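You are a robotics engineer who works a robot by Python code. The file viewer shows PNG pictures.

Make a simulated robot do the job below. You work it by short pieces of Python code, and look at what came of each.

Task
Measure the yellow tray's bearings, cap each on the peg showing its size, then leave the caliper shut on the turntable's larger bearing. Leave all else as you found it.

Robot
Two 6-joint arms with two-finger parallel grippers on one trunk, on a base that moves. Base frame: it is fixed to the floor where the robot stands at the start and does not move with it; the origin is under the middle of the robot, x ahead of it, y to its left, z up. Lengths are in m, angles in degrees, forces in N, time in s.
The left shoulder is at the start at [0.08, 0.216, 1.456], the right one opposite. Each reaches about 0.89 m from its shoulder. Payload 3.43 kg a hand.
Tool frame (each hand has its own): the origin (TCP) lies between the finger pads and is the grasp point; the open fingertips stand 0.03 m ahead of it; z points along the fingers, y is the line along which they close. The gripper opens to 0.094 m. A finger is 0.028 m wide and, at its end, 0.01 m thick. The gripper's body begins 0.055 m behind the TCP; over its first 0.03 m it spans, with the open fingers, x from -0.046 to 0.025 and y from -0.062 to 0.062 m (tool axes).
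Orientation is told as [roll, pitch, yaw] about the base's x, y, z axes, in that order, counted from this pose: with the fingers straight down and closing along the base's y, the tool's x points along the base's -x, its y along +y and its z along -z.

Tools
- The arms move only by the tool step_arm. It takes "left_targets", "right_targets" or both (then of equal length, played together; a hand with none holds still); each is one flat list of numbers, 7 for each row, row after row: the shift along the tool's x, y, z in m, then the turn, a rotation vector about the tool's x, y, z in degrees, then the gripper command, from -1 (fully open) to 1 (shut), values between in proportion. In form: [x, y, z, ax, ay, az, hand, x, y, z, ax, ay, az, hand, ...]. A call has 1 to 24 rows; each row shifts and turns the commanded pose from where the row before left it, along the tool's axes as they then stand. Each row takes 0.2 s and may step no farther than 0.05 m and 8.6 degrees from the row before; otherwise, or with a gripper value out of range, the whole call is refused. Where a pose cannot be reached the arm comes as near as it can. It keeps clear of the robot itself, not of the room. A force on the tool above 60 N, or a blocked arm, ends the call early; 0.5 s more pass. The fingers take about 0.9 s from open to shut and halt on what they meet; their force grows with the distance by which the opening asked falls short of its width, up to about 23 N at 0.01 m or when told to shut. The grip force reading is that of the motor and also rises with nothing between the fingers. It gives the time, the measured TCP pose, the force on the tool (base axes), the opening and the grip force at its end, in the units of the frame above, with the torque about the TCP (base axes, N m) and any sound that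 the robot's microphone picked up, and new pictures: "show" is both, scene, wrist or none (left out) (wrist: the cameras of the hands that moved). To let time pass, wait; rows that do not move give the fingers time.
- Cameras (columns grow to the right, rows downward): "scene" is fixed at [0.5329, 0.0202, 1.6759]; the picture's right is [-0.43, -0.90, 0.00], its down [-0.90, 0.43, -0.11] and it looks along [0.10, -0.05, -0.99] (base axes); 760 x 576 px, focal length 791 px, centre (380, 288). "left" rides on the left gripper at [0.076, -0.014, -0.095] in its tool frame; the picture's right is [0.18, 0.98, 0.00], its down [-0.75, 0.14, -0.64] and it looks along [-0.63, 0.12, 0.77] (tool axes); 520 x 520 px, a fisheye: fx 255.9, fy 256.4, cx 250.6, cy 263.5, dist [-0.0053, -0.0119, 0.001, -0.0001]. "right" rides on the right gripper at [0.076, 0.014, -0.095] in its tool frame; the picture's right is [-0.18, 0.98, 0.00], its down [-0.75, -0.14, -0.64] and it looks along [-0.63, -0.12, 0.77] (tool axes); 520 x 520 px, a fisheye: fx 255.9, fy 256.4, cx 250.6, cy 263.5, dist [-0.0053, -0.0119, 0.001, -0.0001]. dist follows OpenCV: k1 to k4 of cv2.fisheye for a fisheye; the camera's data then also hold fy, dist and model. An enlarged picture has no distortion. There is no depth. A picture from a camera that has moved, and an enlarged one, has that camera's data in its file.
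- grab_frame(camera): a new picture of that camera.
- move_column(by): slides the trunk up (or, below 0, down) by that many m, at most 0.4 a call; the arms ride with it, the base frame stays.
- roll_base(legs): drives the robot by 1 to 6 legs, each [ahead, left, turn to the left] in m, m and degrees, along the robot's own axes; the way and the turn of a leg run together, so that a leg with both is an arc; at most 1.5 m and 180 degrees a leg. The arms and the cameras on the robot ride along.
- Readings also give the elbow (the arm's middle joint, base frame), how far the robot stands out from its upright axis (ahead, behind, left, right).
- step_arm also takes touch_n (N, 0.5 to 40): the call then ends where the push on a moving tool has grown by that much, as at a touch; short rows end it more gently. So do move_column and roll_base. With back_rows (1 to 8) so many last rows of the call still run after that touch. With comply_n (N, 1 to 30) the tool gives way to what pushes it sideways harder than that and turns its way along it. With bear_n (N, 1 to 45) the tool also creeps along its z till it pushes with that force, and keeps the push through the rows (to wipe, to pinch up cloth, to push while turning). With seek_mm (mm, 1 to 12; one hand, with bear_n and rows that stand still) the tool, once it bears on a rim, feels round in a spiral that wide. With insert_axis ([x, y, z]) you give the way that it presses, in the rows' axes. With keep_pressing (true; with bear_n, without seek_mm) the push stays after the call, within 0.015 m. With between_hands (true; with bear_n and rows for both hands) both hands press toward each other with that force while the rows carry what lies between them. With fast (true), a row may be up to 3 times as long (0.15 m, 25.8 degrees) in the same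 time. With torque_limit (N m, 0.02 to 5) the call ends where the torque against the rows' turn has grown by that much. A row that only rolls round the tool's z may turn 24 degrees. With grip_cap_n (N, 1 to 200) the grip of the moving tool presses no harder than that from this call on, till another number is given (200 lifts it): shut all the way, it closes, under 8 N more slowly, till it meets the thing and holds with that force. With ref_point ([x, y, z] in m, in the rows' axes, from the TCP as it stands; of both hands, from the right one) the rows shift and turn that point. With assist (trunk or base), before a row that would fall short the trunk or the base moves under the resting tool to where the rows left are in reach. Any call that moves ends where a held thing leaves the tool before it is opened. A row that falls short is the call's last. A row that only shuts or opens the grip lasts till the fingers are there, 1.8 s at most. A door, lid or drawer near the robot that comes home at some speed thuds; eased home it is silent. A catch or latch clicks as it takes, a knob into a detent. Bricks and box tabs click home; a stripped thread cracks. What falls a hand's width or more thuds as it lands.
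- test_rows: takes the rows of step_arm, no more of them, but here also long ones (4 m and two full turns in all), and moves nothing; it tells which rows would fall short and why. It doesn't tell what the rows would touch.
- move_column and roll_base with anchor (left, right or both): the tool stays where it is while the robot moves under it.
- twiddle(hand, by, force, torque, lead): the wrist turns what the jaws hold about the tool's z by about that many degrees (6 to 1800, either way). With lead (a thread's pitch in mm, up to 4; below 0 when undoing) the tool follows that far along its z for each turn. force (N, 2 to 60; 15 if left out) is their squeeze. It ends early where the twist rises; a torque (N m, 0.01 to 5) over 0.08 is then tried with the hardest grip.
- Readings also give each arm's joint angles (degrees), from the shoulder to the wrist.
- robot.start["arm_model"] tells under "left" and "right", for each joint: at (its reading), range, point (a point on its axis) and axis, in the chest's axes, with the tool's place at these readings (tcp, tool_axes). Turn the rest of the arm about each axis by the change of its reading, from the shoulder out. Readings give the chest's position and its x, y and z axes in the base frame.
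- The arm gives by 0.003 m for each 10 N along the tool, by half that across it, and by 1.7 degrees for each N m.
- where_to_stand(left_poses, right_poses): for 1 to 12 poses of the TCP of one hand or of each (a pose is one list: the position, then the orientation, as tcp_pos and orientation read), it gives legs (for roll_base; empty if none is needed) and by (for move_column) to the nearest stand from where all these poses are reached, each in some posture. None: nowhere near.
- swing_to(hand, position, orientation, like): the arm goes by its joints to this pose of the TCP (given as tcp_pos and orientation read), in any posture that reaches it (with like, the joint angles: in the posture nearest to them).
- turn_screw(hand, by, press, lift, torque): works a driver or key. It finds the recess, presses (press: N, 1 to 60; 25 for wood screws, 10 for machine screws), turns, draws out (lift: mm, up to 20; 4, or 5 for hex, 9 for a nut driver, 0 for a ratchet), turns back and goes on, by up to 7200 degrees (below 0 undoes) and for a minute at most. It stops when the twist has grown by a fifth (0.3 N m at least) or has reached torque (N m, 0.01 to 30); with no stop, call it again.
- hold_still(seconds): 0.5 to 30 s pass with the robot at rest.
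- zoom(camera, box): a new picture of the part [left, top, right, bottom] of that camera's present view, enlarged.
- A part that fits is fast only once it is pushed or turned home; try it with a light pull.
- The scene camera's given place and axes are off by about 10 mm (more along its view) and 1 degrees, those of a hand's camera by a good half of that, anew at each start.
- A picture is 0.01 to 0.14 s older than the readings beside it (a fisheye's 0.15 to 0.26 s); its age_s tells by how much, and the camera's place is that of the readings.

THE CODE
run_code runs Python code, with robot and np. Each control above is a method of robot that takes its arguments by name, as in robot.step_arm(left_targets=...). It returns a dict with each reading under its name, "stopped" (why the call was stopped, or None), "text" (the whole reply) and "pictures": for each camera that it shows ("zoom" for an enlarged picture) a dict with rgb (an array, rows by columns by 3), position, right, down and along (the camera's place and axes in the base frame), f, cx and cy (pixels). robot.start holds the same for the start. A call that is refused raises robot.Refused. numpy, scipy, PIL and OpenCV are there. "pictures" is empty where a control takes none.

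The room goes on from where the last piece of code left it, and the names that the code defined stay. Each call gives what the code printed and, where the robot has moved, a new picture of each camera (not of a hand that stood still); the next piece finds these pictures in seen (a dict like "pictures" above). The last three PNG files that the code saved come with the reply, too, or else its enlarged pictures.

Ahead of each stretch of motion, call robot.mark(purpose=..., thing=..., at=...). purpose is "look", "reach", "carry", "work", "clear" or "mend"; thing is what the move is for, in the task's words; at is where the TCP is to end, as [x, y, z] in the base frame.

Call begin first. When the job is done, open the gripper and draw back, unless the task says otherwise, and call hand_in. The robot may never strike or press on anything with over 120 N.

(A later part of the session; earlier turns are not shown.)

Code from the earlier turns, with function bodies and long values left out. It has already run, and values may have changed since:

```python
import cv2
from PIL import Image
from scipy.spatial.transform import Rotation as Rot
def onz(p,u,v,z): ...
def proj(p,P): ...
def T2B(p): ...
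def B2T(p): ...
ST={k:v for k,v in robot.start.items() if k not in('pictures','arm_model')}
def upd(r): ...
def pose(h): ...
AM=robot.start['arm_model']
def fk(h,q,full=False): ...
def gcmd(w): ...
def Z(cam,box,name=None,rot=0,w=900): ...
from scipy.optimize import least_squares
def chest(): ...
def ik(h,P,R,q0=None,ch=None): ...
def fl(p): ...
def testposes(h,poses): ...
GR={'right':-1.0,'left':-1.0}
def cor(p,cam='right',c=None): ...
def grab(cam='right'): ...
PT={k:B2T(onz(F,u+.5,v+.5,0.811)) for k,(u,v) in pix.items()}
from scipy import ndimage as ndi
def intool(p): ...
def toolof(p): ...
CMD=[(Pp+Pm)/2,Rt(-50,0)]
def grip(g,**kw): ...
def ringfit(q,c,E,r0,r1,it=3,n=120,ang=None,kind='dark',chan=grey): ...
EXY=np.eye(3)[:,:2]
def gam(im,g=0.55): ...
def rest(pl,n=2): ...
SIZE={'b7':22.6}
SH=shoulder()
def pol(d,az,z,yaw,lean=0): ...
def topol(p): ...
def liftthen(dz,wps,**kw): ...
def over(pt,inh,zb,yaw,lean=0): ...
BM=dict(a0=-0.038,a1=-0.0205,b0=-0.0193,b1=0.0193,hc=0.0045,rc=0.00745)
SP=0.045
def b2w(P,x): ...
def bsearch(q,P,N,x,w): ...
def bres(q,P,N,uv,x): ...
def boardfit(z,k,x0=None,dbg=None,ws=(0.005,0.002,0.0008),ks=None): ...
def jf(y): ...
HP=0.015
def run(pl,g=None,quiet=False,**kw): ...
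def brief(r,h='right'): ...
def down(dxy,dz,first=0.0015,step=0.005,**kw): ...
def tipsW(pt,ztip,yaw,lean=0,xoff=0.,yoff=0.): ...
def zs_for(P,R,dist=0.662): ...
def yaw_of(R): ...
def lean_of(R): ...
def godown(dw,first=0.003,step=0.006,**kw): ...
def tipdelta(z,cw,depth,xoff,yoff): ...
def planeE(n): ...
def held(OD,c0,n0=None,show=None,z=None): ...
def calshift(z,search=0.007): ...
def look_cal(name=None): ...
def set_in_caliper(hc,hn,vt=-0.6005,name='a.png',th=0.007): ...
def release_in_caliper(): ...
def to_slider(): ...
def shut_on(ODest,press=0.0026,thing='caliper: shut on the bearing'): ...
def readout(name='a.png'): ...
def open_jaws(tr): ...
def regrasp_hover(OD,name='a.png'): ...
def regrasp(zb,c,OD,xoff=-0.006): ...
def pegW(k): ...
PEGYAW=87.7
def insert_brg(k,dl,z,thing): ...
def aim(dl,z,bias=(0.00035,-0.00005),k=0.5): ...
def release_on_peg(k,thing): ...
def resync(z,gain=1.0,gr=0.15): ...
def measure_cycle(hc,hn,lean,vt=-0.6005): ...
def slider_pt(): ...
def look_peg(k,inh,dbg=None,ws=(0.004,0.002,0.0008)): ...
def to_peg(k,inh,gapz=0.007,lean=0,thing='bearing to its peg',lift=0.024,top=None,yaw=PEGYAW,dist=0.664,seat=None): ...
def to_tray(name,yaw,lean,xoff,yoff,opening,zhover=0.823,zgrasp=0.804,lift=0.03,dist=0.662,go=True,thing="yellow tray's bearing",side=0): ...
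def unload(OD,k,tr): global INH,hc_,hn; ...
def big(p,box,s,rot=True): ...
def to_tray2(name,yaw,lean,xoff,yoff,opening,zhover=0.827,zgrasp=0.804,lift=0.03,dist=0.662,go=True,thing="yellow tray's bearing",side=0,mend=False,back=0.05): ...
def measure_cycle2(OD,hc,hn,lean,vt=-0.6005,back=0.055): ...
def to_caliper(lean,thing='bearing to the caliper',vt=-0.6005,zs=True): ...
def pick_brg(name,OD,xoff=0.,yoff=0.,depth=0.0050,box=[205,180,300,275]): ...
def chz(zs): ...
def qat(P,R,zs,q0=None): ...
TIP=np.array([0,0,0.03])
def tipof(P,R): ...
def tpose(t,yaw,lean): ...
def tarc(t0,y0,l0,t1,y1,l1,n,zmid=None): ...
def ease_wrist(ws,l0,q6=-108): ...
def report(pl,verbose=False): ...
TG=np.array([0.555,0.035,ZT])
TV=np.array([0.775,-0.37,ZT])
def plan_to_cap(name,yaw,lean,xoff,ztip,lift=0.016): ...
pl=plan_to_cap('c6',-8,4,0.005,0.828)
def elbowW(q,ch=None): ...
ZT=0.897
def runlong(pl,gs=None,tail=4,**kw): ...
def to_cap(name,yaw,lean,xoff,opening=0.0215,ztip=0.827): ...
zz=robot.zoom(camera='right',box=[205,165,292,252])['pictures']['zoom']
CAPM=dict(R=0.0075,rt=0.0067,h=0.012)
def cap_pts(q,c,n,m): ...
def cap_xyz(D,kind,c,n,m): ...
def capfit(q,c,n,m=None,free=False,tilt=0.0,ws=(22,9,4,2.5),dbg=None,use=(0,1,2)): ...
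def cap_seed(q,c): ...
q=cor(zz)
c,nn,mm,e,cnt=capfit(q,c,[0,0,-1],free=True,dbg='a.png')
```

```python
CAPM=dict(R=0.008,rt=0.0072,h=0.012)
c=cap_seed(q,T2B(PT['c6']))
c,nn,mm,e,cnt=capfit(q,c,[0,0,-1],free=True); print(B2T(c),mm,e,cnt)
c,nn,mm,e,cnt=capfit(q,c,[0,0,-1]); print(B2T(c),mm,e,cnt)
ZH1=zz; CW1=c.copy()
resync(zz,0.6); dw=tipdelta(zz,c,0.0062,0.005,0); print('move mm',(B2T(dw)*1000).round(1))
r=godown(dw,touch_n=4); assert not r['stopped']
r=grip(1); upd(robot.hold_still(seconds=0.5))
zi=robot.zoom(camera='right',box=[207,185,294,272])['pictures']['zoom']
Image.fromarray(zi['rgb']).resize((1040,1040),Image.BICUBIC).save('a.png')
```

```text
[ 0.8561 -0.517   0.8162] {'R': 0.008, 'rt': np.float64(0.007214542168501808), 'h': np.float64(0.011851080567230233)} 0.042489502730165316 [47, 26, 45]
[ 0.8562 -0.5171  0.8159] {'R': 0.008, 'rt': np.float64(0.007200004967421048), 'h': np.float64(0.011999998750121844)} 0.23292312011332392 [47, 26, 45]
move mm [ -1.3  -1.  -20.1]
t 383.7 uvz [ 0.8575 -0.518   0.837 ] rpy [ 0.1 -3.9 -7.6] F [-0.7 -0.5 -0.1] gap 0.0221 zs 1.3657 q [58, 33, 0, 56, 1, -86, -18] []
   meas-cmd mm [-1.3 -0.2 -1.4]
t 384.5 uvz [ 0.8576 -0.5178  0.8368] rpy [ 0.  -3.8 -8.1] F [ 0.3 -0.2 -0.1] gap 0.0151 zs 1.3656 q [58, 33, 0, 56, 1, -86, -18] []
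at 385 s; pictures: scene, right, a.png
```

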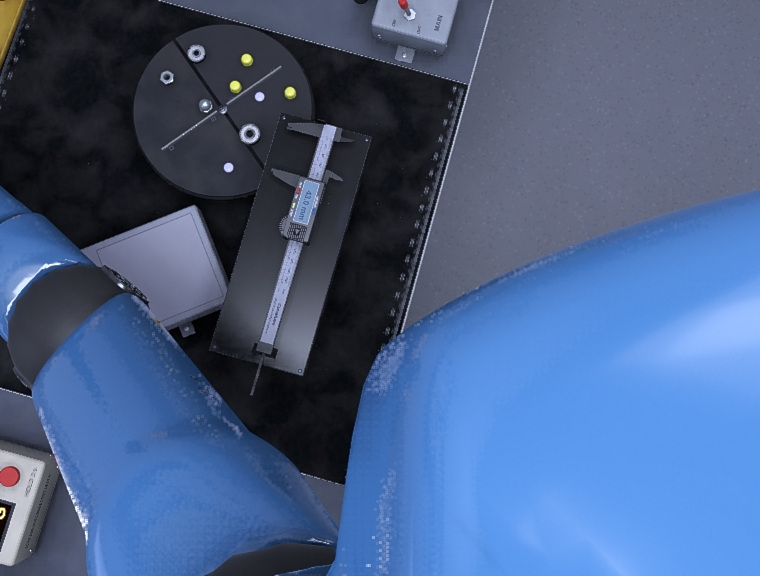

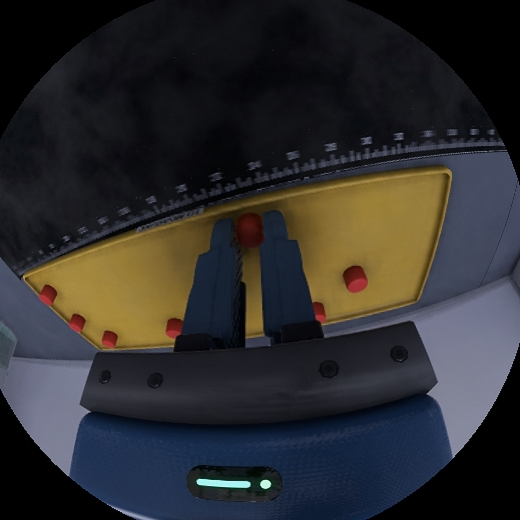

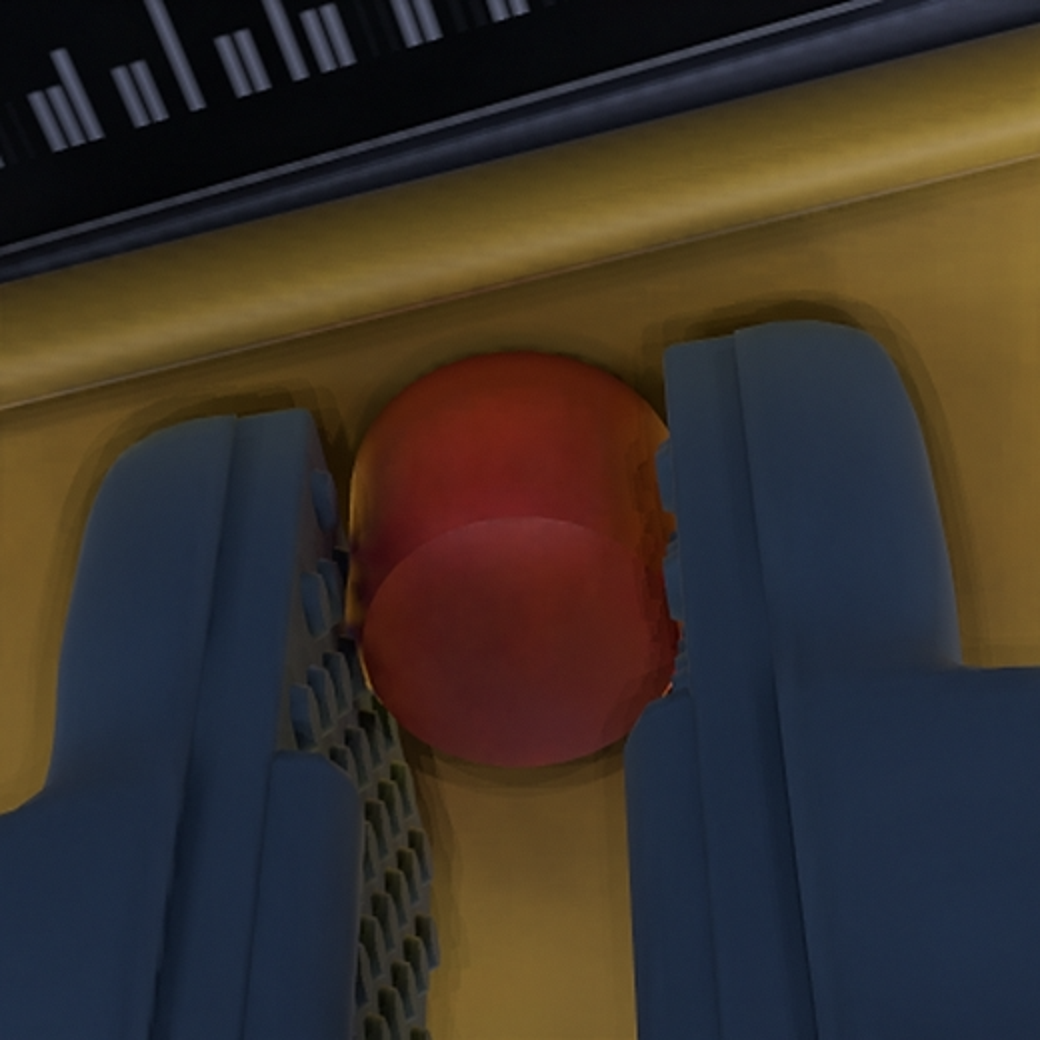

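```python
CAPM=dict(R=0.00799,rt=0.0072,h=0.01183)
def held_cap(c0,n0,z=None,dbg='b.png',tilt=1.0,ws=(22,9,4,2.5)):
    z=z or robot.zoom(camera='right',box=[207,185,294,272])['pictures']['zoom']; q=cor(intool(z))
    c,nn,mm,e,cnt=capfit(q,c0,n0,tilt=tilt,dbg=dbg,ws=ws)
    print('cap top mm',(c*1000).round(2),'tilt',np.degrees(nn[:2]/nn[2]).round(1),'mouth',((c+nn*0.012)*1000).round(2),'err px',round(e,2),cnt)
    return c,nn,e
P_,R_=toolof(zi); c0_=R_.T@(CW1-P_); n0_=R_.T@np.array([0,0,-1.]); print(c0_,n0_)
for tl in (0,1,5): cc,cn,e=held_cap(c0_,n0_,zi,tilt=tl)
def plan_cap_to_peg(k,inh,lean,gapz=0.009,lift=0.018,yaw=PEGYAW):
    pt=pegW(k); Pe,Re=over(pt,inh,pt[2]+HP+gapz,yaw,lean); t1=tipof(Pe,Re)
    t0=tipof(*CMD); y0=yaw_of(CMD[1]); l0=lean_of(CMD[1]); ta=t0+[0,0,lift]
    d,az=topol(ta); tb_=B2T(pol(d-0.025,az+1.5,max(ta[2]+0.03,0.855),0)[0]); tv=TV.copy(); tv[2]=max(ZT,ZT+0.3*(tb_[2]-ZT))
    yv=y0+(yaw-y0)*0.2; lv=l0+(lean-l0)*0.2
    ws=[[tb_,y0+(yv-y0)*0.15,l0]]+tarc(tb_,y0+(yv-y0)*0.15,l0,tv,yv,lv,3)
    for w in ws[1:]:
        if w[0][0]<0.82: w[0][2]=max(w[0][2],0.88)
    tn=t1+[0.006,-0.008,0.024]
    if k>=3:
        yg=min(yaw,66); lg=lean+(l0-lean)*0.2
        ws+=tarc(tv,yv,lv,TG,yg,lg,6)+[[0.5*(TG+tn)+[0,0,0.006],0.5*(yg+yaw),0.5*(lg+lean)],[tn,yaw,lean]]
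    else:
        w2=tarc(tv,yv,lv,tn,yaw,lean,8)
        for w in w2[:-1]:
            if w[0][0]>0.555: w[0][2]=ZT
        ws+=w2
    pl=liftthen(lift,ease_wrist(ws,l0),blend=0.015,ws=8.3)
    Pb=pl[-1][0]
    return pl+[(Pb+(Pe-Pb)*[0.85,0.85,0.65],Re),(Pe,Re)]
cc,cn,e=held_cap(c0_,n0_,zi,tilt=1)
pl=plan_cap_to_peg(0,cc+cn*0.012,4); report(pl,True)
```

```text
[0.0047 0.0004 0.0201] [ 0.07   -0.0027  0.9975]
cap top mm [ 5.2   0.03 20.66] tilt [ 4.  -0.2] mouth [ 6.04 -0.01 32.63] err px 0.23 [34, 26, 43]
cap top mm [ 5.24  0.02 20.6 ] tilt [4.1 0.2] mouth [ 6.09  0.06 32.57] err px 0.21 [35, 26, 44]
cap top mm [ 5.24  0.02 20.6 ] tilt [4.1 0.2] mouth [ 6.09  0.06 32.57] err px 0.19 [35, 26, 44]
cap top mm [ 5.24  0.02 20.6 ] tilt [4.1 0.2] mouth [ 6.09  0.06 32.57] err px 0.21 [35, 26, 44]
[ 0.861 -0.518  0.816] -8 4 [ 58  33   0  57   1 -87 -18] elbow [ 0.56 -0.38  1.08]
[ 0.861 -0.518  0.826] -8 4 [ 58  33   0  60   1 -89 -18] elbow [ 0.56 -0.38  1.08]
[ 0.851 -0.504  0.845] -6 5 [ 57  29   0  70   2 -94 -19] elbow [ 0.54 -0.37  1.07]
[ 0.834 -0.471  0.864] -2 7 [ 55  23   0  82   3 -99 -20] elbow [ 0.51 -0.35  1.05]
[ 0.816 -0.433  0.875] 2 9 [  52   18    0   92    3 -102  -22] elbow [ 0.49 -0.33  1.03]
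[ 0.794 -0.398  0.887] 7 10 [  49   13    0  102    4 -105  -23] elbow [ 0.46 -0.31  1.02]
[ 0.774 -0.362  0.897] 12 12 [  46    8    0  109    5 -107  -24] elbow [ 0.44 -0.3   1.01]
[ 0.769 -0.318  0.897] 18 12 [  41    6    0  112    6 -107  -25] elbow [ 0.43 -0.29  1.01]
[ 0.76  -0.275  0.897] 24 13 [  35    5    0  114    6 -107  -25] elbow [ 0.42 -0.28  1.01]
[ 0.747 -0.234  0.897] 30 13 [  29    3    0  116    6 -107  -25] elbow [ 0.41 -0.27  1.01]
[ 0.728 -0.194  0.897] 37 13 [  23    1    0  118    7 -107  -25] elbow [ 0.39 -0.27  1.  ]
[ 0.705 -0.157  0.897] 43 14 [  17   -1    0  121    7 -107  -26] elbow [ 0.38 -0.27  1.  ]
[ 0.678 -0.122  0.897] 50 14 [  11   -3    0  123    7 -107  -26] elbow [ 0.37 -0.27  1.  ]
[ 0.646 -0.091  0.897] 57 14 [   4   -6    0  125    7 -107  -27] elbow [ 0.35 -0.28  1.  ]
[ 0.611 -0.065  0.897] 64 14 [  -2   -8    0  127    7 -106  -27] elbow [ 0.34 -0.28  1.  ]
[ 0.574 -0.045  0.89 ] 71 13 [ -10   -9    0  128    7 -107  -27] elbow [ 0.33 -0.29  1.  ]
[ 0.538 -0.03   0.875] 78 9 [ -18  -10    0  126    4 -108  -27] elbow [ 0.34 -0.3   1.  ]
[ 0.502 -0.021  0.871] 85 5 [ -26  -10    0  125    3 -110  -26] elbow [ 0.34 -0.3   1.  ]
[ 0.487 -0.018  0.87 ] 88 4 [ -29  -10    0  125    2 -112  -26] elbow [ 0.34 -0.3   1.  ]
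[ 0.482 -0.011  0.854] 88 4 [ -31  -10    0  122    2 -109  -24] elbow [ 0.34 -0.3   1.  ]
[ 0.481 -0.01   0.846] 88 4 [ -31  -10    0  121    2 -107  -24] elbow [ 0.34 -0.3   1.  ]
{'n': 21, 'err': 0.0, 'q6': np.float64(-111.7), 'q4': 128, 'elbow': np.float64(1.001), 'wrist_u': np.float64(0.722), 'lean': 14, 'ok': True}
at 385 s; pictures: b.png
```

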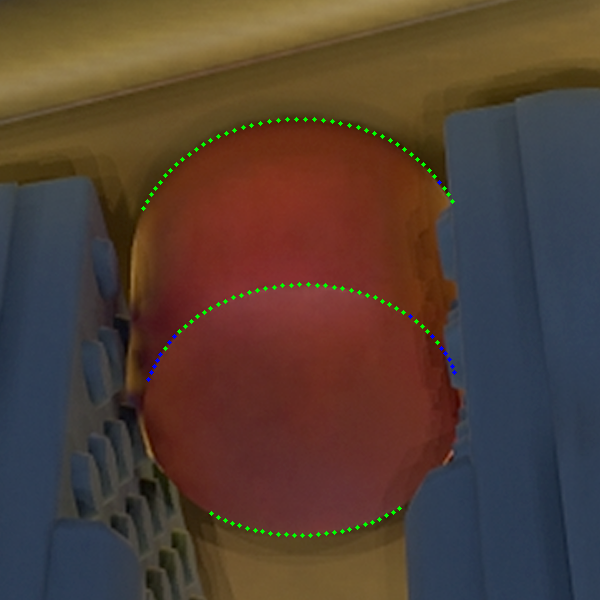

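```python
resync(zi,0.6)
INH=cc+cn*0.012
pl=plan_cap_to_peg(0,INH,4); t=testposes('right',pl); print(t)
assert 'every row' in t
robot.mark(purpose='carry',thing='red cap to the 23.2 peg',at=fl(over(pegW(0),INH,0.826,PEGYAW,4)[0]))
runlong(rest(pl))
zp=robot.zoom(camera='right',box=[205,165,310,270])['pictures']['zoom']
Image.fromarray(gam(cv2.resize(zp['rgb'],(1040,1040),interpolation=cv2.INTER_CUBIC),0.7)).save('a.png')
print(BM,HP,SIZE)
```

```text
every row is in reach
t 389.7 uvz [ 0.4793 -0.0114  0.8755] rpy [-0.3 -3.7 87.7] F [ 0.5  0.5 -0.7] gap 0.0151 zs 1.3657 q [-32, -10, 0, 121, 1, -107, -24] []
   meas-cmd mm [-1.4  0.8 -0.4]
{'a0': np.float64(-0.03761071136083134), 'a1': np.float64(-0.020446860000017088), 'b0': np.float64(-0.019144208524109998), 'b1': np.float64(0.019042895565649573), 'hc': np.float64(0.005407732172392127), 'rc': np.float64(0.007497929501329814)} 0.015 {'b7': 22.6, 'b8': 22.9, 'b6': 21.7, 'b3': 23.2, 'b2': 21.4}
at 390 s; pictures: scene, right, a.png
```

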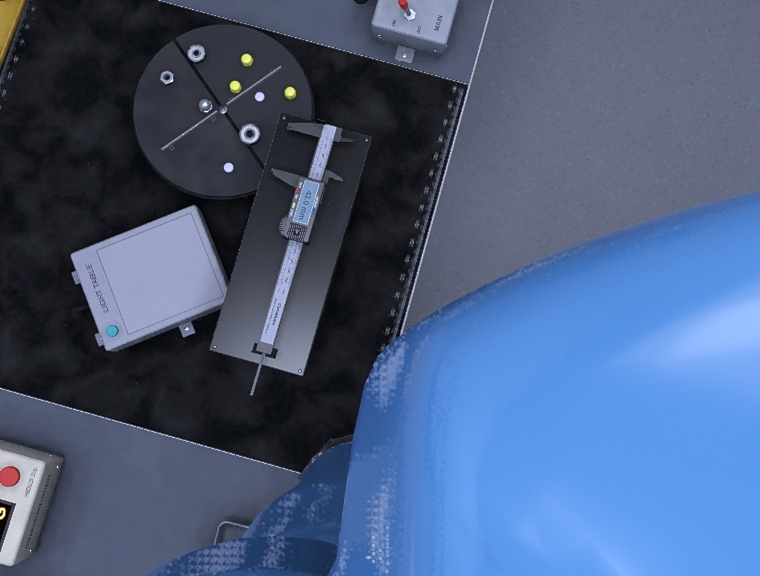

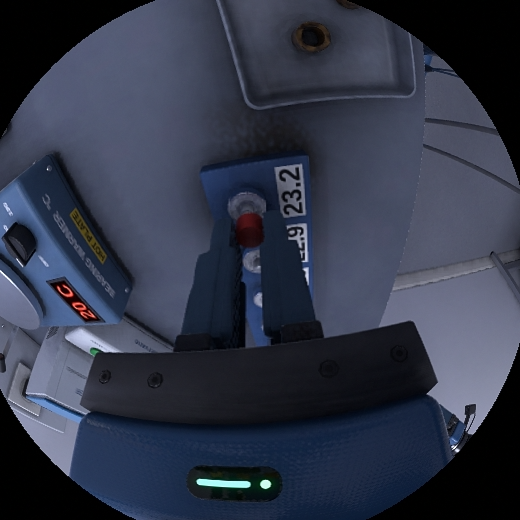

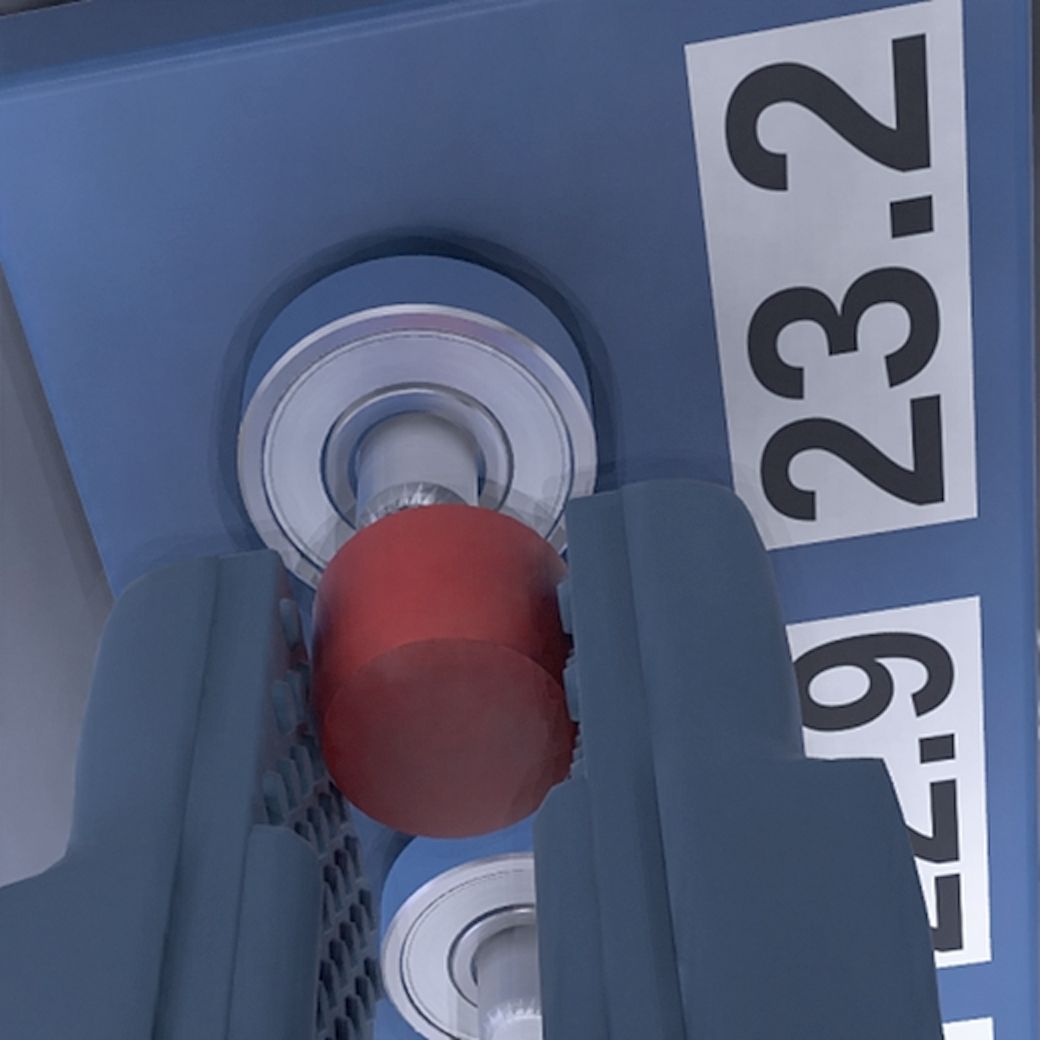

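```python
PSZ=[23.2,22.9,22.6,22.3,21.7,21.4,21.1,20.8]
def look_cap_peg(k,inh,dbg=None,box=None):
    box=box or ([205,165,310,270] if k==0 else [200,100,345,245])
    z=robot.zoom(camera='right',box=box)['pictures']['zoom']; Pt_,Rt_=toolof(z); mouth=Pt_+Rt_@inh
    x,d,e,n=boardfit(z,k,dbg=dbg,ws=(0.004,0.002,0.0008))
    top=b2w(np.array([[0,k*SP,HP]]),x)[0]; d1=B2T(top-mouth)
    cb=b2w(np.array([[0,k*SP,0.007]]),x)[0]
    pc=proj(grab(),cb); zb=robot.zoom(camera='right',box=[pc[0]-43,pc[1]-43,pc[0]+43,pc[1]+43])['pictures']['zoom']
    q=cor(zb); P2,R2=toolof(zb); cb=P2+R2@(Rt_.T@(cb-Pt_))
    v=q['position']-cb; a0=np.degrees(np.arctan2(v[1],v[0])); ang=a0+np.arange(-96,96.1,2); rg=(PSZ[k]/2-1.52)/1000
    c,r2,e2=ringfit(q,cb,EXY,rg-0.0006,rg+0.0006,ang=ang)
    c,r2,e2=ringfit(q,c,EXY,rg-0.0003,rg+0.0003,ang=ang)
    d2=B2T(c+np.array([0,0,HP-0.007])-(P2+R2@inh))
    c3=q['position']+(c-q['position'])*rg/r2; d3=B2T(c3+np.array([0,0,HP-0.007])-(P2+R2@inh))
    print('peg-mouth mm: label',(d1*1000).round(2),round(e,2),n,'| groove',(d2*1000).round(2),'| groove scaled',(d3*1000).round(2),round(e2*1000,3),'| pic-cmd',(B2T(Pt_-CMD[0])*1000).round(1))
    return d1,d2,d3,z
cc2,cn2,e=held_cap(cc,cn,ws=(6,3,2.5))
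d1,d2,d3,z=look_cap_peg(0,INH,dbg='a.png')
print('cap axis in the world',np.degrees(B2T(toolof(z)[1]@cn)[:2]).round(1))
```

```text
cap top mm [ 4.86 -0.04 21.13] tilt [ 4.2 -0.1] mouth [ 5.75 -0.05 33.1 ] err px 0.25 [30, 21, 40]
peg-mouth mm: label [ 1.69 -0.05 -9.03] 0.08 105 | groove [ 1.84  0.15 -9.03] | groove scaled [ 1.85  0.21 -9.13] 0.012 | pic-cmd [-4.3 -0.3 -0.9]
cap axis in the world [ 0.1 -0.2]
at 390 s; pictures: b.png, a.png
```

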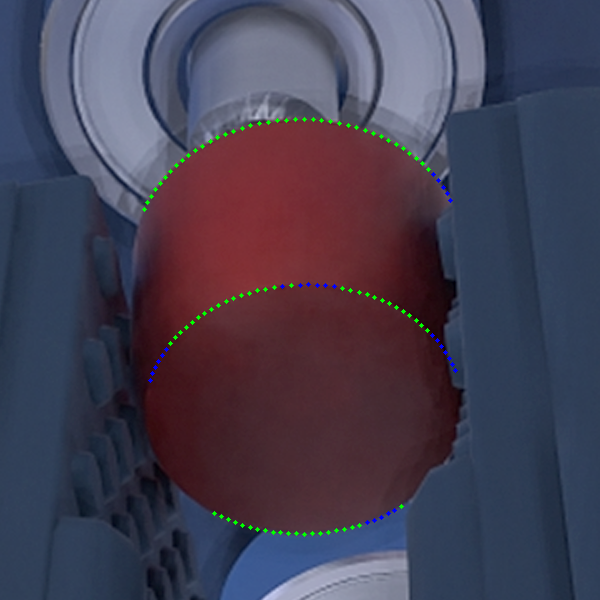

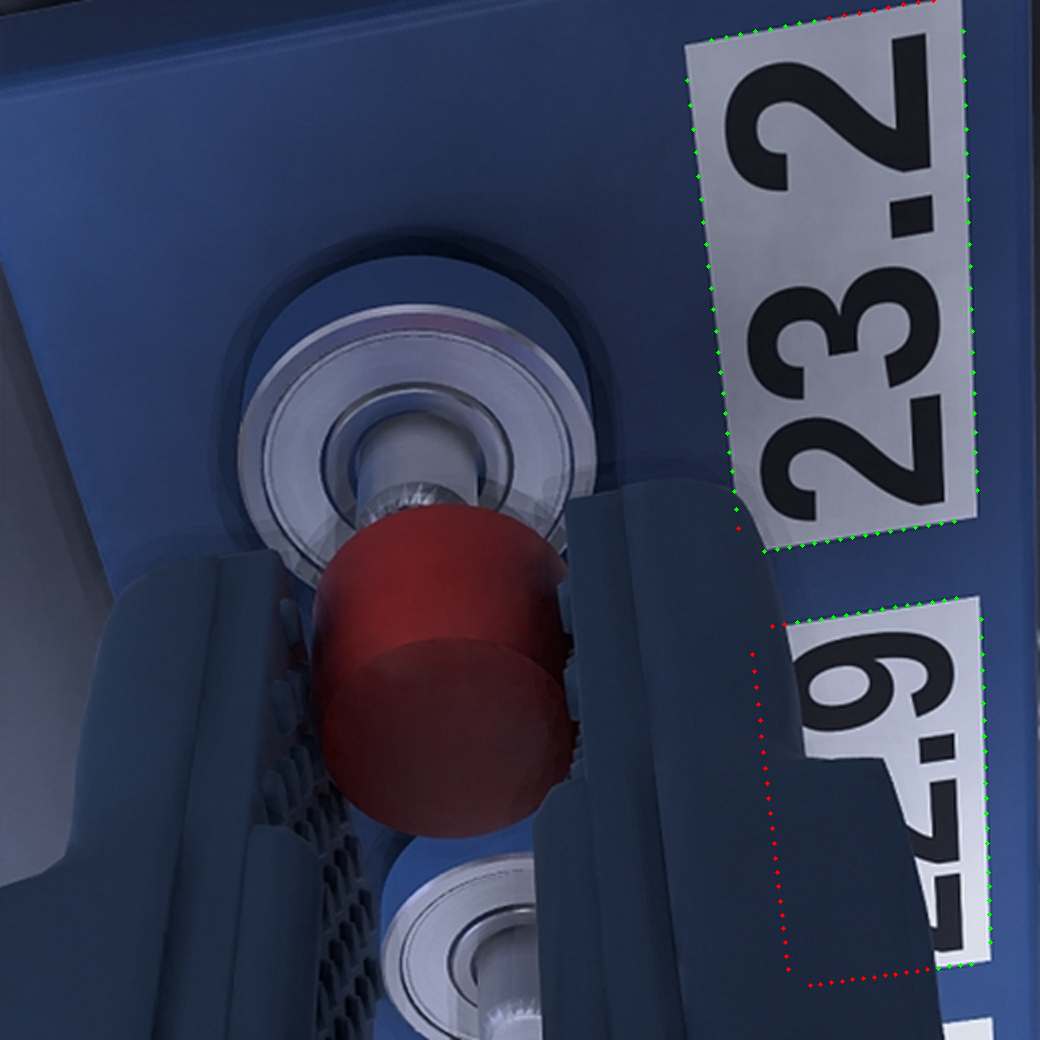

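```python
INH=0.7*(cc+cn*0.012)+0.3*(cc2+cn2*0.012)
def lab(k,inh,box=None,dbg=None):
    box=box or ([215,170,325,280] if k==0 else [200,100,345,245])
    z=robot.zoom(camera='right',box=box)['pictures']['zoom']; Pt_,Rt_=toolof(z); mouth=Pt_+Rt_@inh
    x,d,e,n=boardfit(z,k,dbg=dbg,ws=(0.004,0.002,0.0008))
    d1=B2T(b2w(np.array([[0,k*SP,HP]]),x)[0]-mouth)
    print('peg-mouth mm',(d1*1000).round(2),round(e,2),n,'| pic-cmd',(B2T(Pt_-CMD[0])*1000).round(1),'meas-cmd',(B2T(pose('right')[0]-CMD[0])*1000).round(1))
    return d1,z
robot.mark(purpose='work',thing='red cap: press onto the 23.2 peg',at=fl(CMD[0]-np.array([0,0,0.017])))
P1=CMD[0]+T2B([0.0010,0.0002,-0.0065])
r=run(rest([(CMD[0]+(P1-CMD[0])*[0.8,0.8,0.55],CMD[1]),(P1,CMD[1])],2))
d1,z=lab(0,INH)
Z('right',[207,185,294,272],'a.png',w=700);
```

```text
t 390.6 uvz [ 0.481  -0.0129  0.8701] rpy [-0.3 -3.7 87.7] F [-0.2 -0.1  0. ] gap 0.0151 zs 1.3656 q [-32, -11, 0, 120, 1, -106, -24] []
   meas-cmd mm [-0.7 -0.9  0.7]
peg-mouth mm [ 0.19  0.67 -2.63] 0.08 112 | pic-cmd [-2.   0.4 -0.8] meas-cmd [-0.7 -0.9  0.7]
at 391 s; pictures: scene, right, a.png
```

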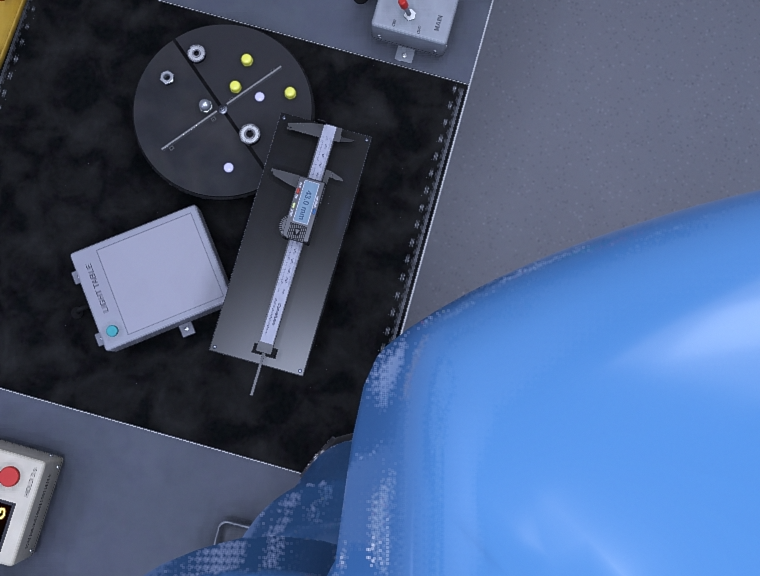

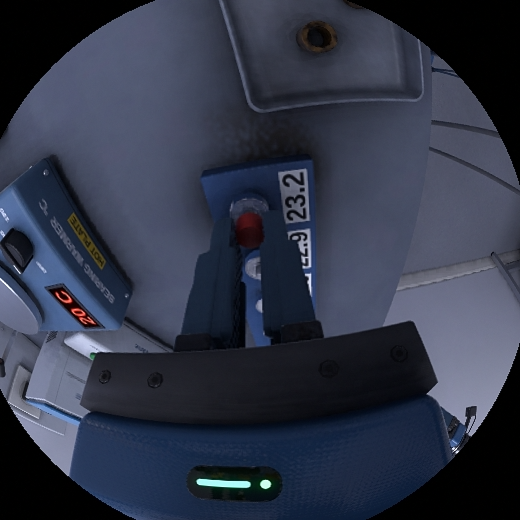

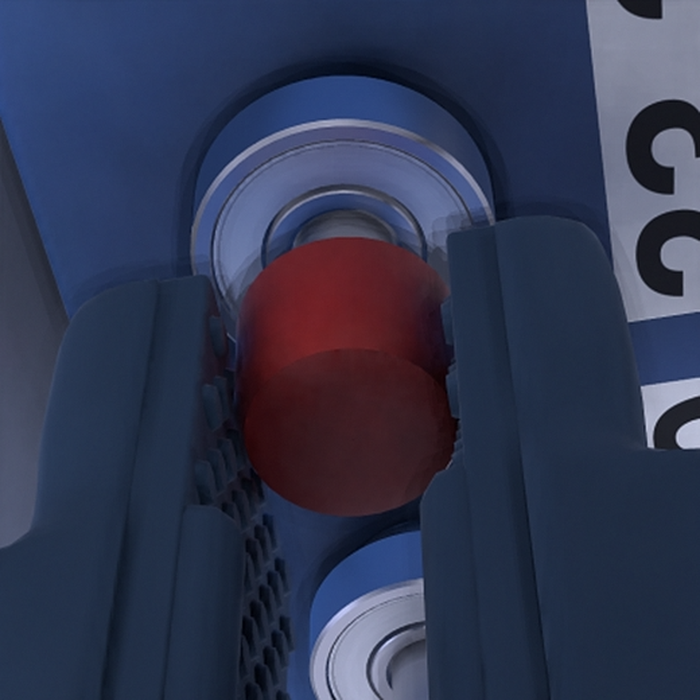

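```python
r=godown(T2B([0.0001,0.0008,-0.0165]),first=0.0012,step=0.003,touch_n=16)
print(r['text'])
upd(robot.hold_still(seconds=0.5)); print(ST['right_mean force'])
cc2,cn2,e=held_cap(cc,cn,ws=(15,6,3,2.5))
d1,z=lab(0,cc2+cn2*0.012)
Z('right',[207,185,294,272],'a.png',w=700);
```

```text
t 392.8 uvz [ 0.4808 -0.013   0.8589] rpy [-0.2 -3.7 87.7] F [-1.1  0.   0.3] gap 0.0151 zs 1.365 q [-31, -11, 0, 119, 2, -104, -24] ['heard: snap', "stopped in row 7 (right hand): the force on the tool changed by as much as was asked; the commanded pose now lies on the row's line, as far along as the tool got"]
   meas-cmd mm [-1.  -1.8  0. ]
time_s: 392.8
left_tcp_pos: [-0.2268, 0.474, 0.9143]
left_orientation: [-0.1, -40.3, 38.8]
left_wrist_force: [-0.5, -0.8, -0.3]
left_torque: [0.02, -0.02, 0.04]
left_finger_gap: 0.0938
left_gripper_force: 0.1
left_joint angles: [64.1, 10.9, 0.0, 95.6, 42.4, -113.1, -91.3]
left_elbow: [-0.0724, 0.2124, 1.015]
right_tcp_pos: [0.3237, 0.3557, 0.8589]
right_orientation: [-0.2, -3.7, 136.9]
right_wrist_force: [-0.7, -0.8, 0.3]
right_torque: [-0.02, 0.02, -0.03]
right_finger_gap: 0.0151
right_gripper_force: 22.4
right_joint angles: [-31.3, -10.7, 0.0, 118.7, 1.5, -104.4, -24.2]
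right_elbow: [0.4536, 0.0548, 1.0015]
right joints allow a turn about the tool's z of: [190.0, -140.0]
trunk travel left (down, up): [-0.697, 0.143]
robot x, y, heading: [0.2091, 0.0379, 81.1]
stands out: [0.421, 0.375, 0.658, 0.341]
chest position: [0.2141, 0.0385, 1.365]
chest axes: [[0.1546, 0.988, 0.0006], [-0.988, 0.1546, -0.0001], [-0.0002, -0.0005, 1.0]]
heard: snap
stops so far: 2
stopped in row 7 (right hand): the force on the tool changed by as much as was asked; the commanded pose now lies on the row's line, as far along as the tool got
[-1.33, -2.98, 1.4]
cap top mm [ 4.96 -0.19 20.83] tilt [4.8 2. ] mouth [ 5.97  0.22 32.78] err px 0.24 [23, 26, 34]
peg-mouth mm [0.1  0.39 6.43] 0.06 118 | pic-cmd [-1.6 -1.5  3.5] meas-cmd [-1.  -1.8  0. ]
at 393 s; pictures: scene, right, b.png, a.png
```

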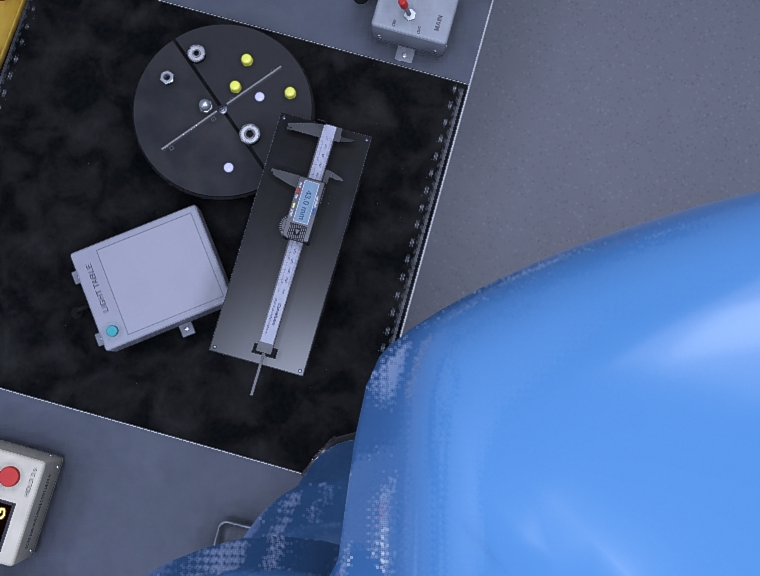

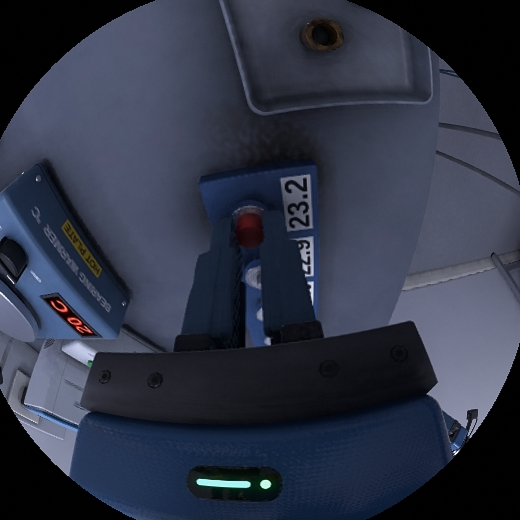

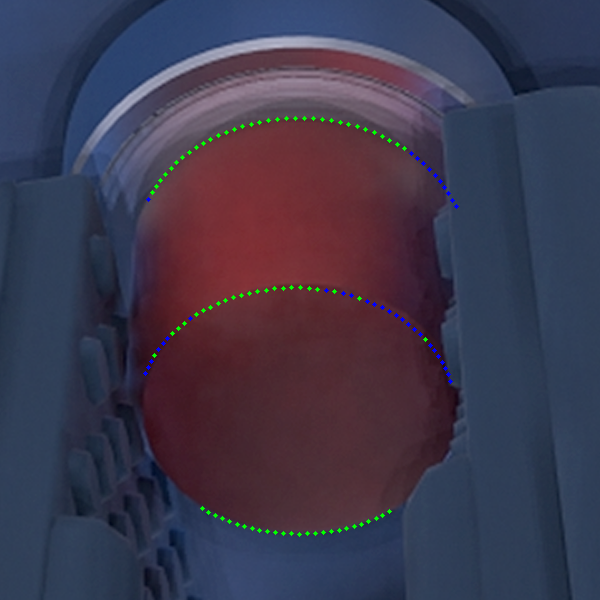

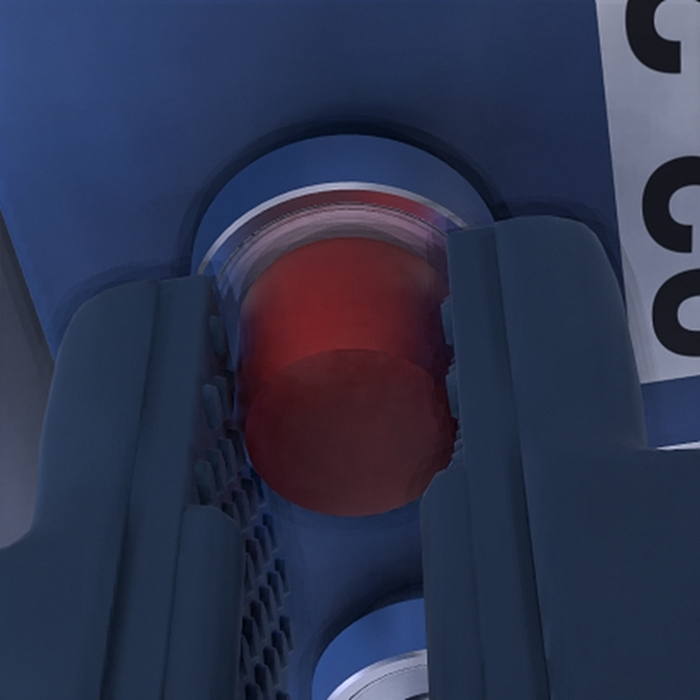

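```python
robot.mark(purpose='work',thing='red cap: light pull',at=fl(CMD[0]+np.array([0,0,0.002])))
z0=pose('right')[0][2]
up=np.array([0,0,1.])
r=run(rest([(CMD[0]+up*0.0012,CMD[1]),(CMD[0]+up*0.0022,CMD[1])],3))
print(r['text'][-400:]); print(ST['right_mean force'])
d1,z=lab(0,cc2+cn2*0.012)
Z('right',[207,185,294,272],'a.png',w=700);
```

```text
t 394.3 uvz [ 0.481  -0.013   0.8589] rpy [ 0.1 -3.8 87.8] F [-2.3 -3.  -1.2] gap 0.0151 zs 1.3651 q [-31, -11, 0, 119, 2, -104, -24] []
   meas-cmd mm [-0.8 -1.8 -2.2]
 118.7, 1.8, -104.4, -24.3]
right_elbow: [0.4536, 0.0548, 1.0015]
right joints allow a turn about the tool's z of: [190.0, -140.0]
trunk travel left (down, up): [-0.697, 0.143]
robot x, y, heading: [0.2092, 0.0379, 81.1]
stands out: [0.422, 0.375, 0.657, 0.341]
chest position: [0.2145, 0.0388, 1.3651]
chest axes: [[0.1547, 0.988, 0.0002], [-0.988, 0.1547, 0.0], [0.0, -0.0002, 1.0]]
stops so far: 2
[0.07, -2.84, -1.0]
peg-mouth mm [0.1  0.37 6.47] 0.07 118 | pic-cmd [-1.1 -1.  -0.9] meas-cmd [-0.8 -1.8 -2.2]
at 394 s; pictures: scene, a.png
```

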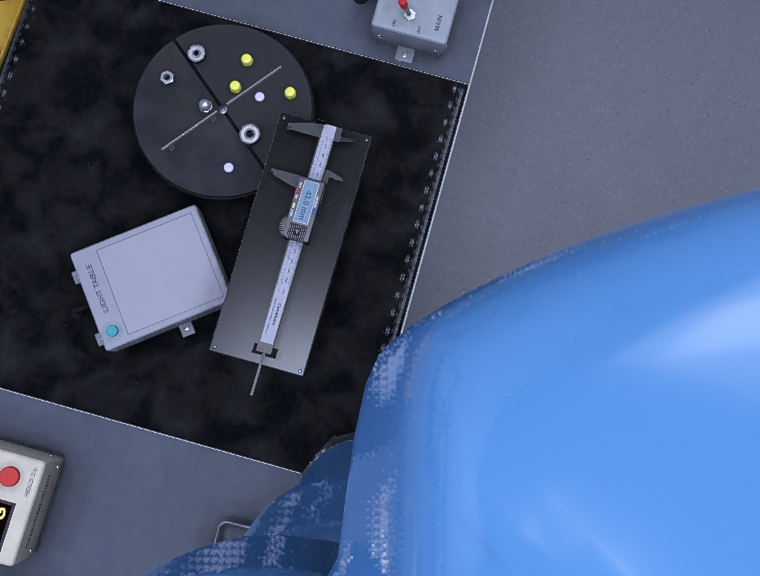

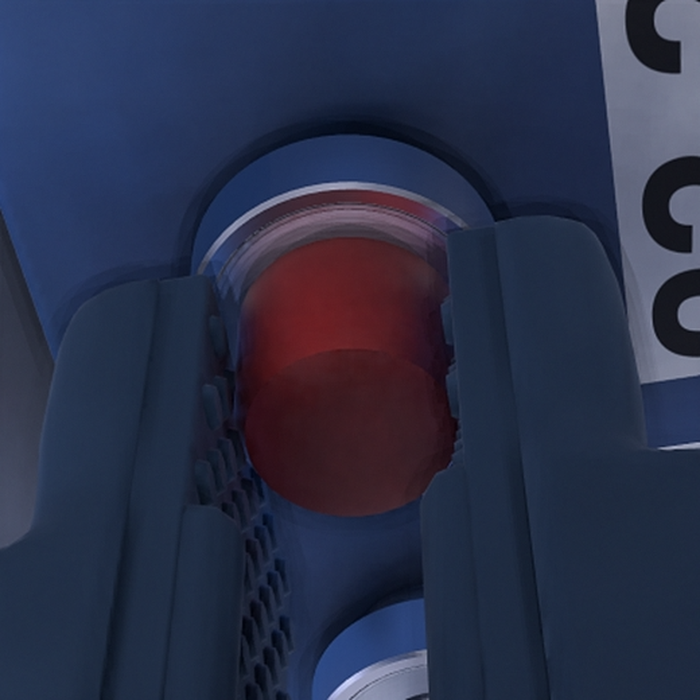

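```python
r=run(rest([(CMD[0]+up*0.0018,CMD[1])],3))
print(ST['right_mean force'])
d1,z=lab(0,cc2+cn2*0.012)
```

```text
t 395.2 uvz [ 0.4822 -0.0133  0.861 ] rpy [-0.1 -3.9 87.8] F [ 0.1 -2.8 -5.1] gap 0.0151 zs 1.3644 q [-31, -11, 0, 119, 2, -105, -24] []
   meas-cmd mm [ 0.3 -2.1 -1.9]
[1.68, -2.02, -4.75]
peg-mouth mm [0.05 0.39 6.39] 0.09 119 | pic-cmd [ 0.1 -0.4 -1.4] meas-cmd [ 0.3 -2.1 -1.9]
at 395 s; pictures: scene, 627_zoom.png
```

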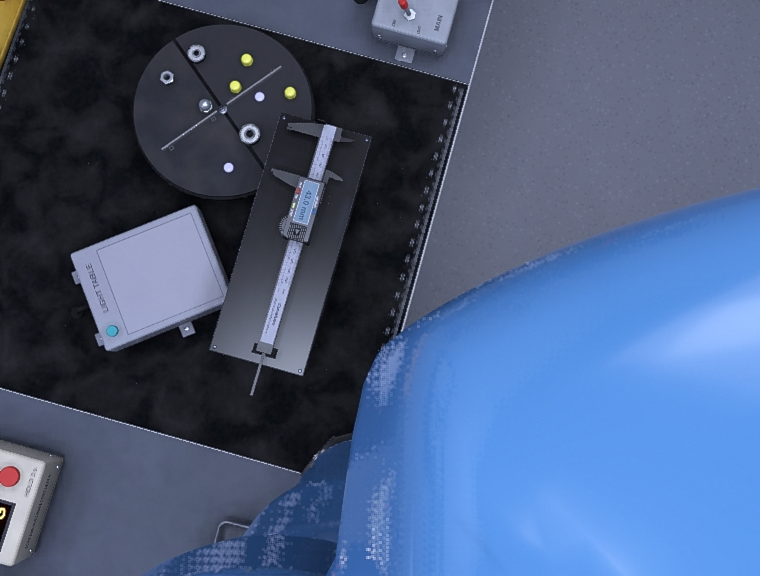

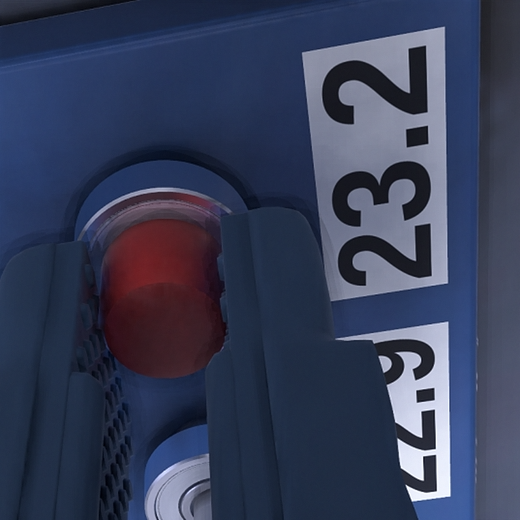

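```python
CAPPED={0}
def release_cap(k):
    CAPPED.add(k); robot.mark(purpose='clear',thing=f'cap on the {PSZ[k]} peg',at=fl(CMD[0]+np.array([0,0,0.02])))
    r=grip(gcmd(0.0218)); resync(grab(),0.5)
def see_cap(name):
    pc=proj(cor(grab()),T2B(PT[name])-np.array([0,0,0.006]))
    z=robot.zoom(camera='right',box=[pc[0]-43,pc[1]-43,pc[0]+43,pc[1]+43])['pictures']['zoom']; q=cor(z)
    c=cap_seed(q,T2B(PT[name])); c,nn,mm,e,cnt=capfit(q,c,[0,0,-1],dbg='a.png')
    print(name,B2T(c).round(4),'expected',PT[name],'err px',round(e,2),cnt)
    assert e<0.5 and abs(c[2]-0.814)<0.004 and min(cnt)>10
    return z,c
def pick_cap(name,xoff,depth=0.006,yoff=0.):
    global cc,cn,INH
    z,c=see_cap(name)
    e=0.5*(toolof(z)[0]+pose('right')[0])-CMD[0]
    resync(z,0.5); dw=tipdelta(z,c,depth,xoff,yoff); print('move mm',(B2T(dw)*1000).round(1),'lag',(B2T(e)*1000).round(1))
    r=godown(dw,touch_n=4); assert not r['stopped']
    r=grip(1); upd(robot.hold_still(seconds=0.5))
    zi=robot.zoom(camera='right',box=[207,185,294,272])['pictures']['zoom']
    P_,R_=toolof(zi); cc,cn,e=held_cap(R_.T@(c-P_),R_.T@np.array([0,0,-1.]),zi,ws=(30,14,6,3,2.5))
    assert e<0.5 and abs(cc[1])<0.0005
    INH=cc+cn*0.012; resync(zi,0.6)
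release_cap(0)
to_cap('c4',-18,7,0.004,opening=0.0218)
z,c=see_cap('c4')
```

```text
t 396.9 uvz [ 0.4818 -0.0115  0.8603] rpy [-0.1 -3.9 87.8] F [0.4 0.3 0.2] gap 0.0216 zs 1.3644 q [-31, -11, 0, 119, 2, -104, -24] []
{'n': 20, 'err': 0.0, 'q6': np.float64(-107.6), 'q4': 127, 'elbow': np.float64(1.0), 'wrist_u': np.float64(0.726), 'lean': 12, 'ok': True}
t 401.3 uvz [ 0.9215 -0.4628  0.8566] rpy [ -0.1  -7.  -18. ] F [-1.3  0.1  0.2] gap 0.0216 zs 1.3644 q [50, 39, 0, 49, 0, -81, 0] []
   meas-cmd mm [ 2.2 -0.7 -0.7]
c4 [ 0.9179 -0.4614  0.8153] expected [ 0.919 -0.462  0.814] err px 0.24 [46, 26, 45]
at 402 s; pictures: scene, right, a.png
```

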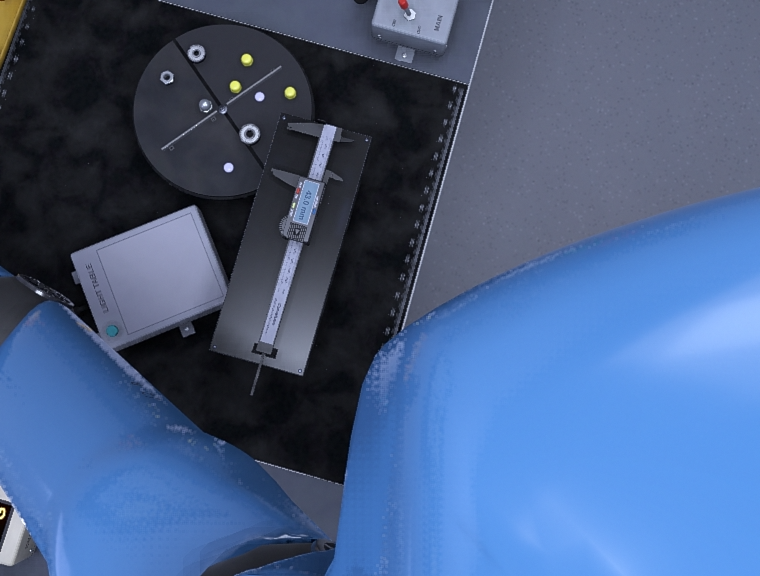

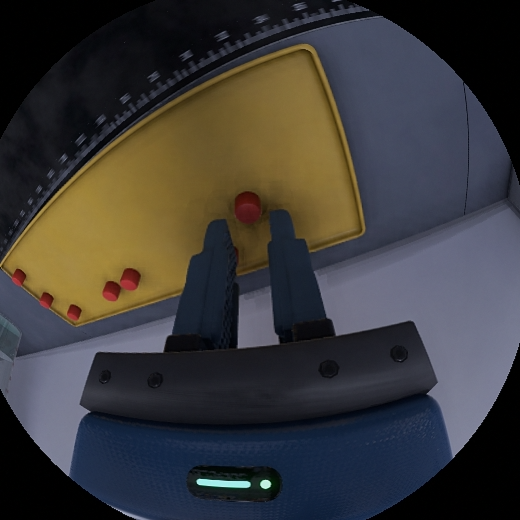

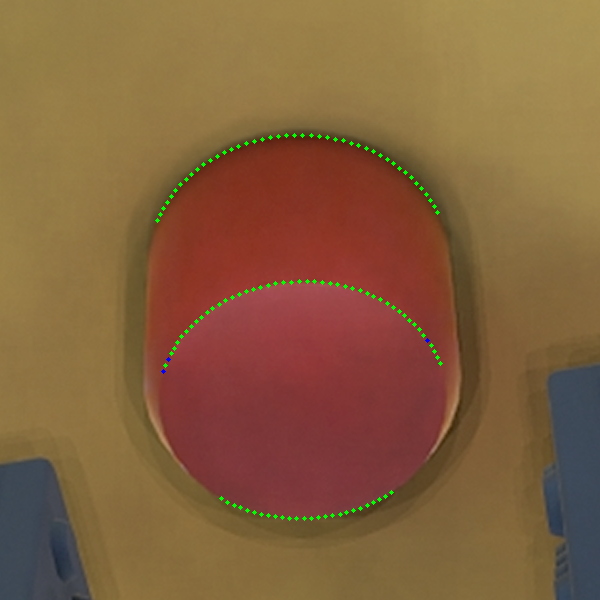

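```python
def cap_to_peg(k,gapz=0.006):
    lean=float(np.degrees(np.arctan2(cn[0],cn[2])))
    pl=plan_cap_to_peg(k,INH,lean,gapz=gapz); o=report(pl); assert o['ok']
    if len(pl)<=24:
        t=testposes('right',pl); assert 'every row' in t,t
    robot.mark(purpose='carry',thing=f'red cap to the {PSZ[k]} peg',at=fl(over(pegW(k),INH,0.8276,PEGYAW,lean)[0]))
    runlong(rest(pl))
    c2,n2,e=held_cap(cc,cn,ws=(10,5,3,2.5),dbg=None)
    d,z=lab(k,INH,dbg='b.png'); return d,z
pick_cap('c4',0.004)
d,z=cap_to_peg(1)
```

```text
c4 [ 0.9179 -0.4614  0.8153] expected [ 0.919 -0.462  0.814] err px 0.22 [44, 26, 45]
move mm [ -4.    0.7 -15.8] lag [ 3.4 -0.6 -1.7]
t 403.0 uvz [ 0.9166 -0.4622  0.8425] rpy [ -0.2  -7.  -17.9] F [-0.2 -0.2 -0.4] gap 0.0216 zs 1.3644 q [50, 38, 0, 48, 0, -79, 0] []
   meas-cmd mm [-0.4 -0.5  1.9]
t 403.8 uvz [ 0.9163 -0.4622  0.8436] rpy [ -0.1  -7.  -17.8] F [ 0.7 -0.5 -0.8] gap 0.0147 zs 1.3644 q [50, 38, 0, 48, 0, -79, 0] []
cap top mm [ 2.71  0.12 26.69] tilt [7.1 0.3] mouth [ 4.18  0.18 38.6 ] err px 0.23 [40, 26, 42]
{'n': 21, 'err': 0.0, 'q6': np.float64(-109.5), 'q4': 123, 'elbow': np.float64(1.0), 'wrist_u': np.float64(0.725), 'lean': 13, 'ok': True}
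t 409.1 uvz [0.4816 0.0307 0.8818] rpy [ 0.1 -7.2 87.7] F [-0.5  0.4  0.2] gap 0.0147 zs 1.3644 q [-34, -6, 0, 117, 3, -105, -21] []
   meas-cmd mm [-0.9  2.3  3. ]
cap top mm [ 2.22  0.12 27.29] tilt [ 8.1 -0.1] mouth [ 3.9   0.1  39.17] err px 0.44 [32, 11, 43]
peg-mouth mm [ 2.13 -1.99 -8.23] 0.08 167 | pic-cmd [-0.6  2.7  3.4] meas-cmd [-0.9  2.3  3. ]
at 409 s; pictures: scene, right, a.png, b.png
```

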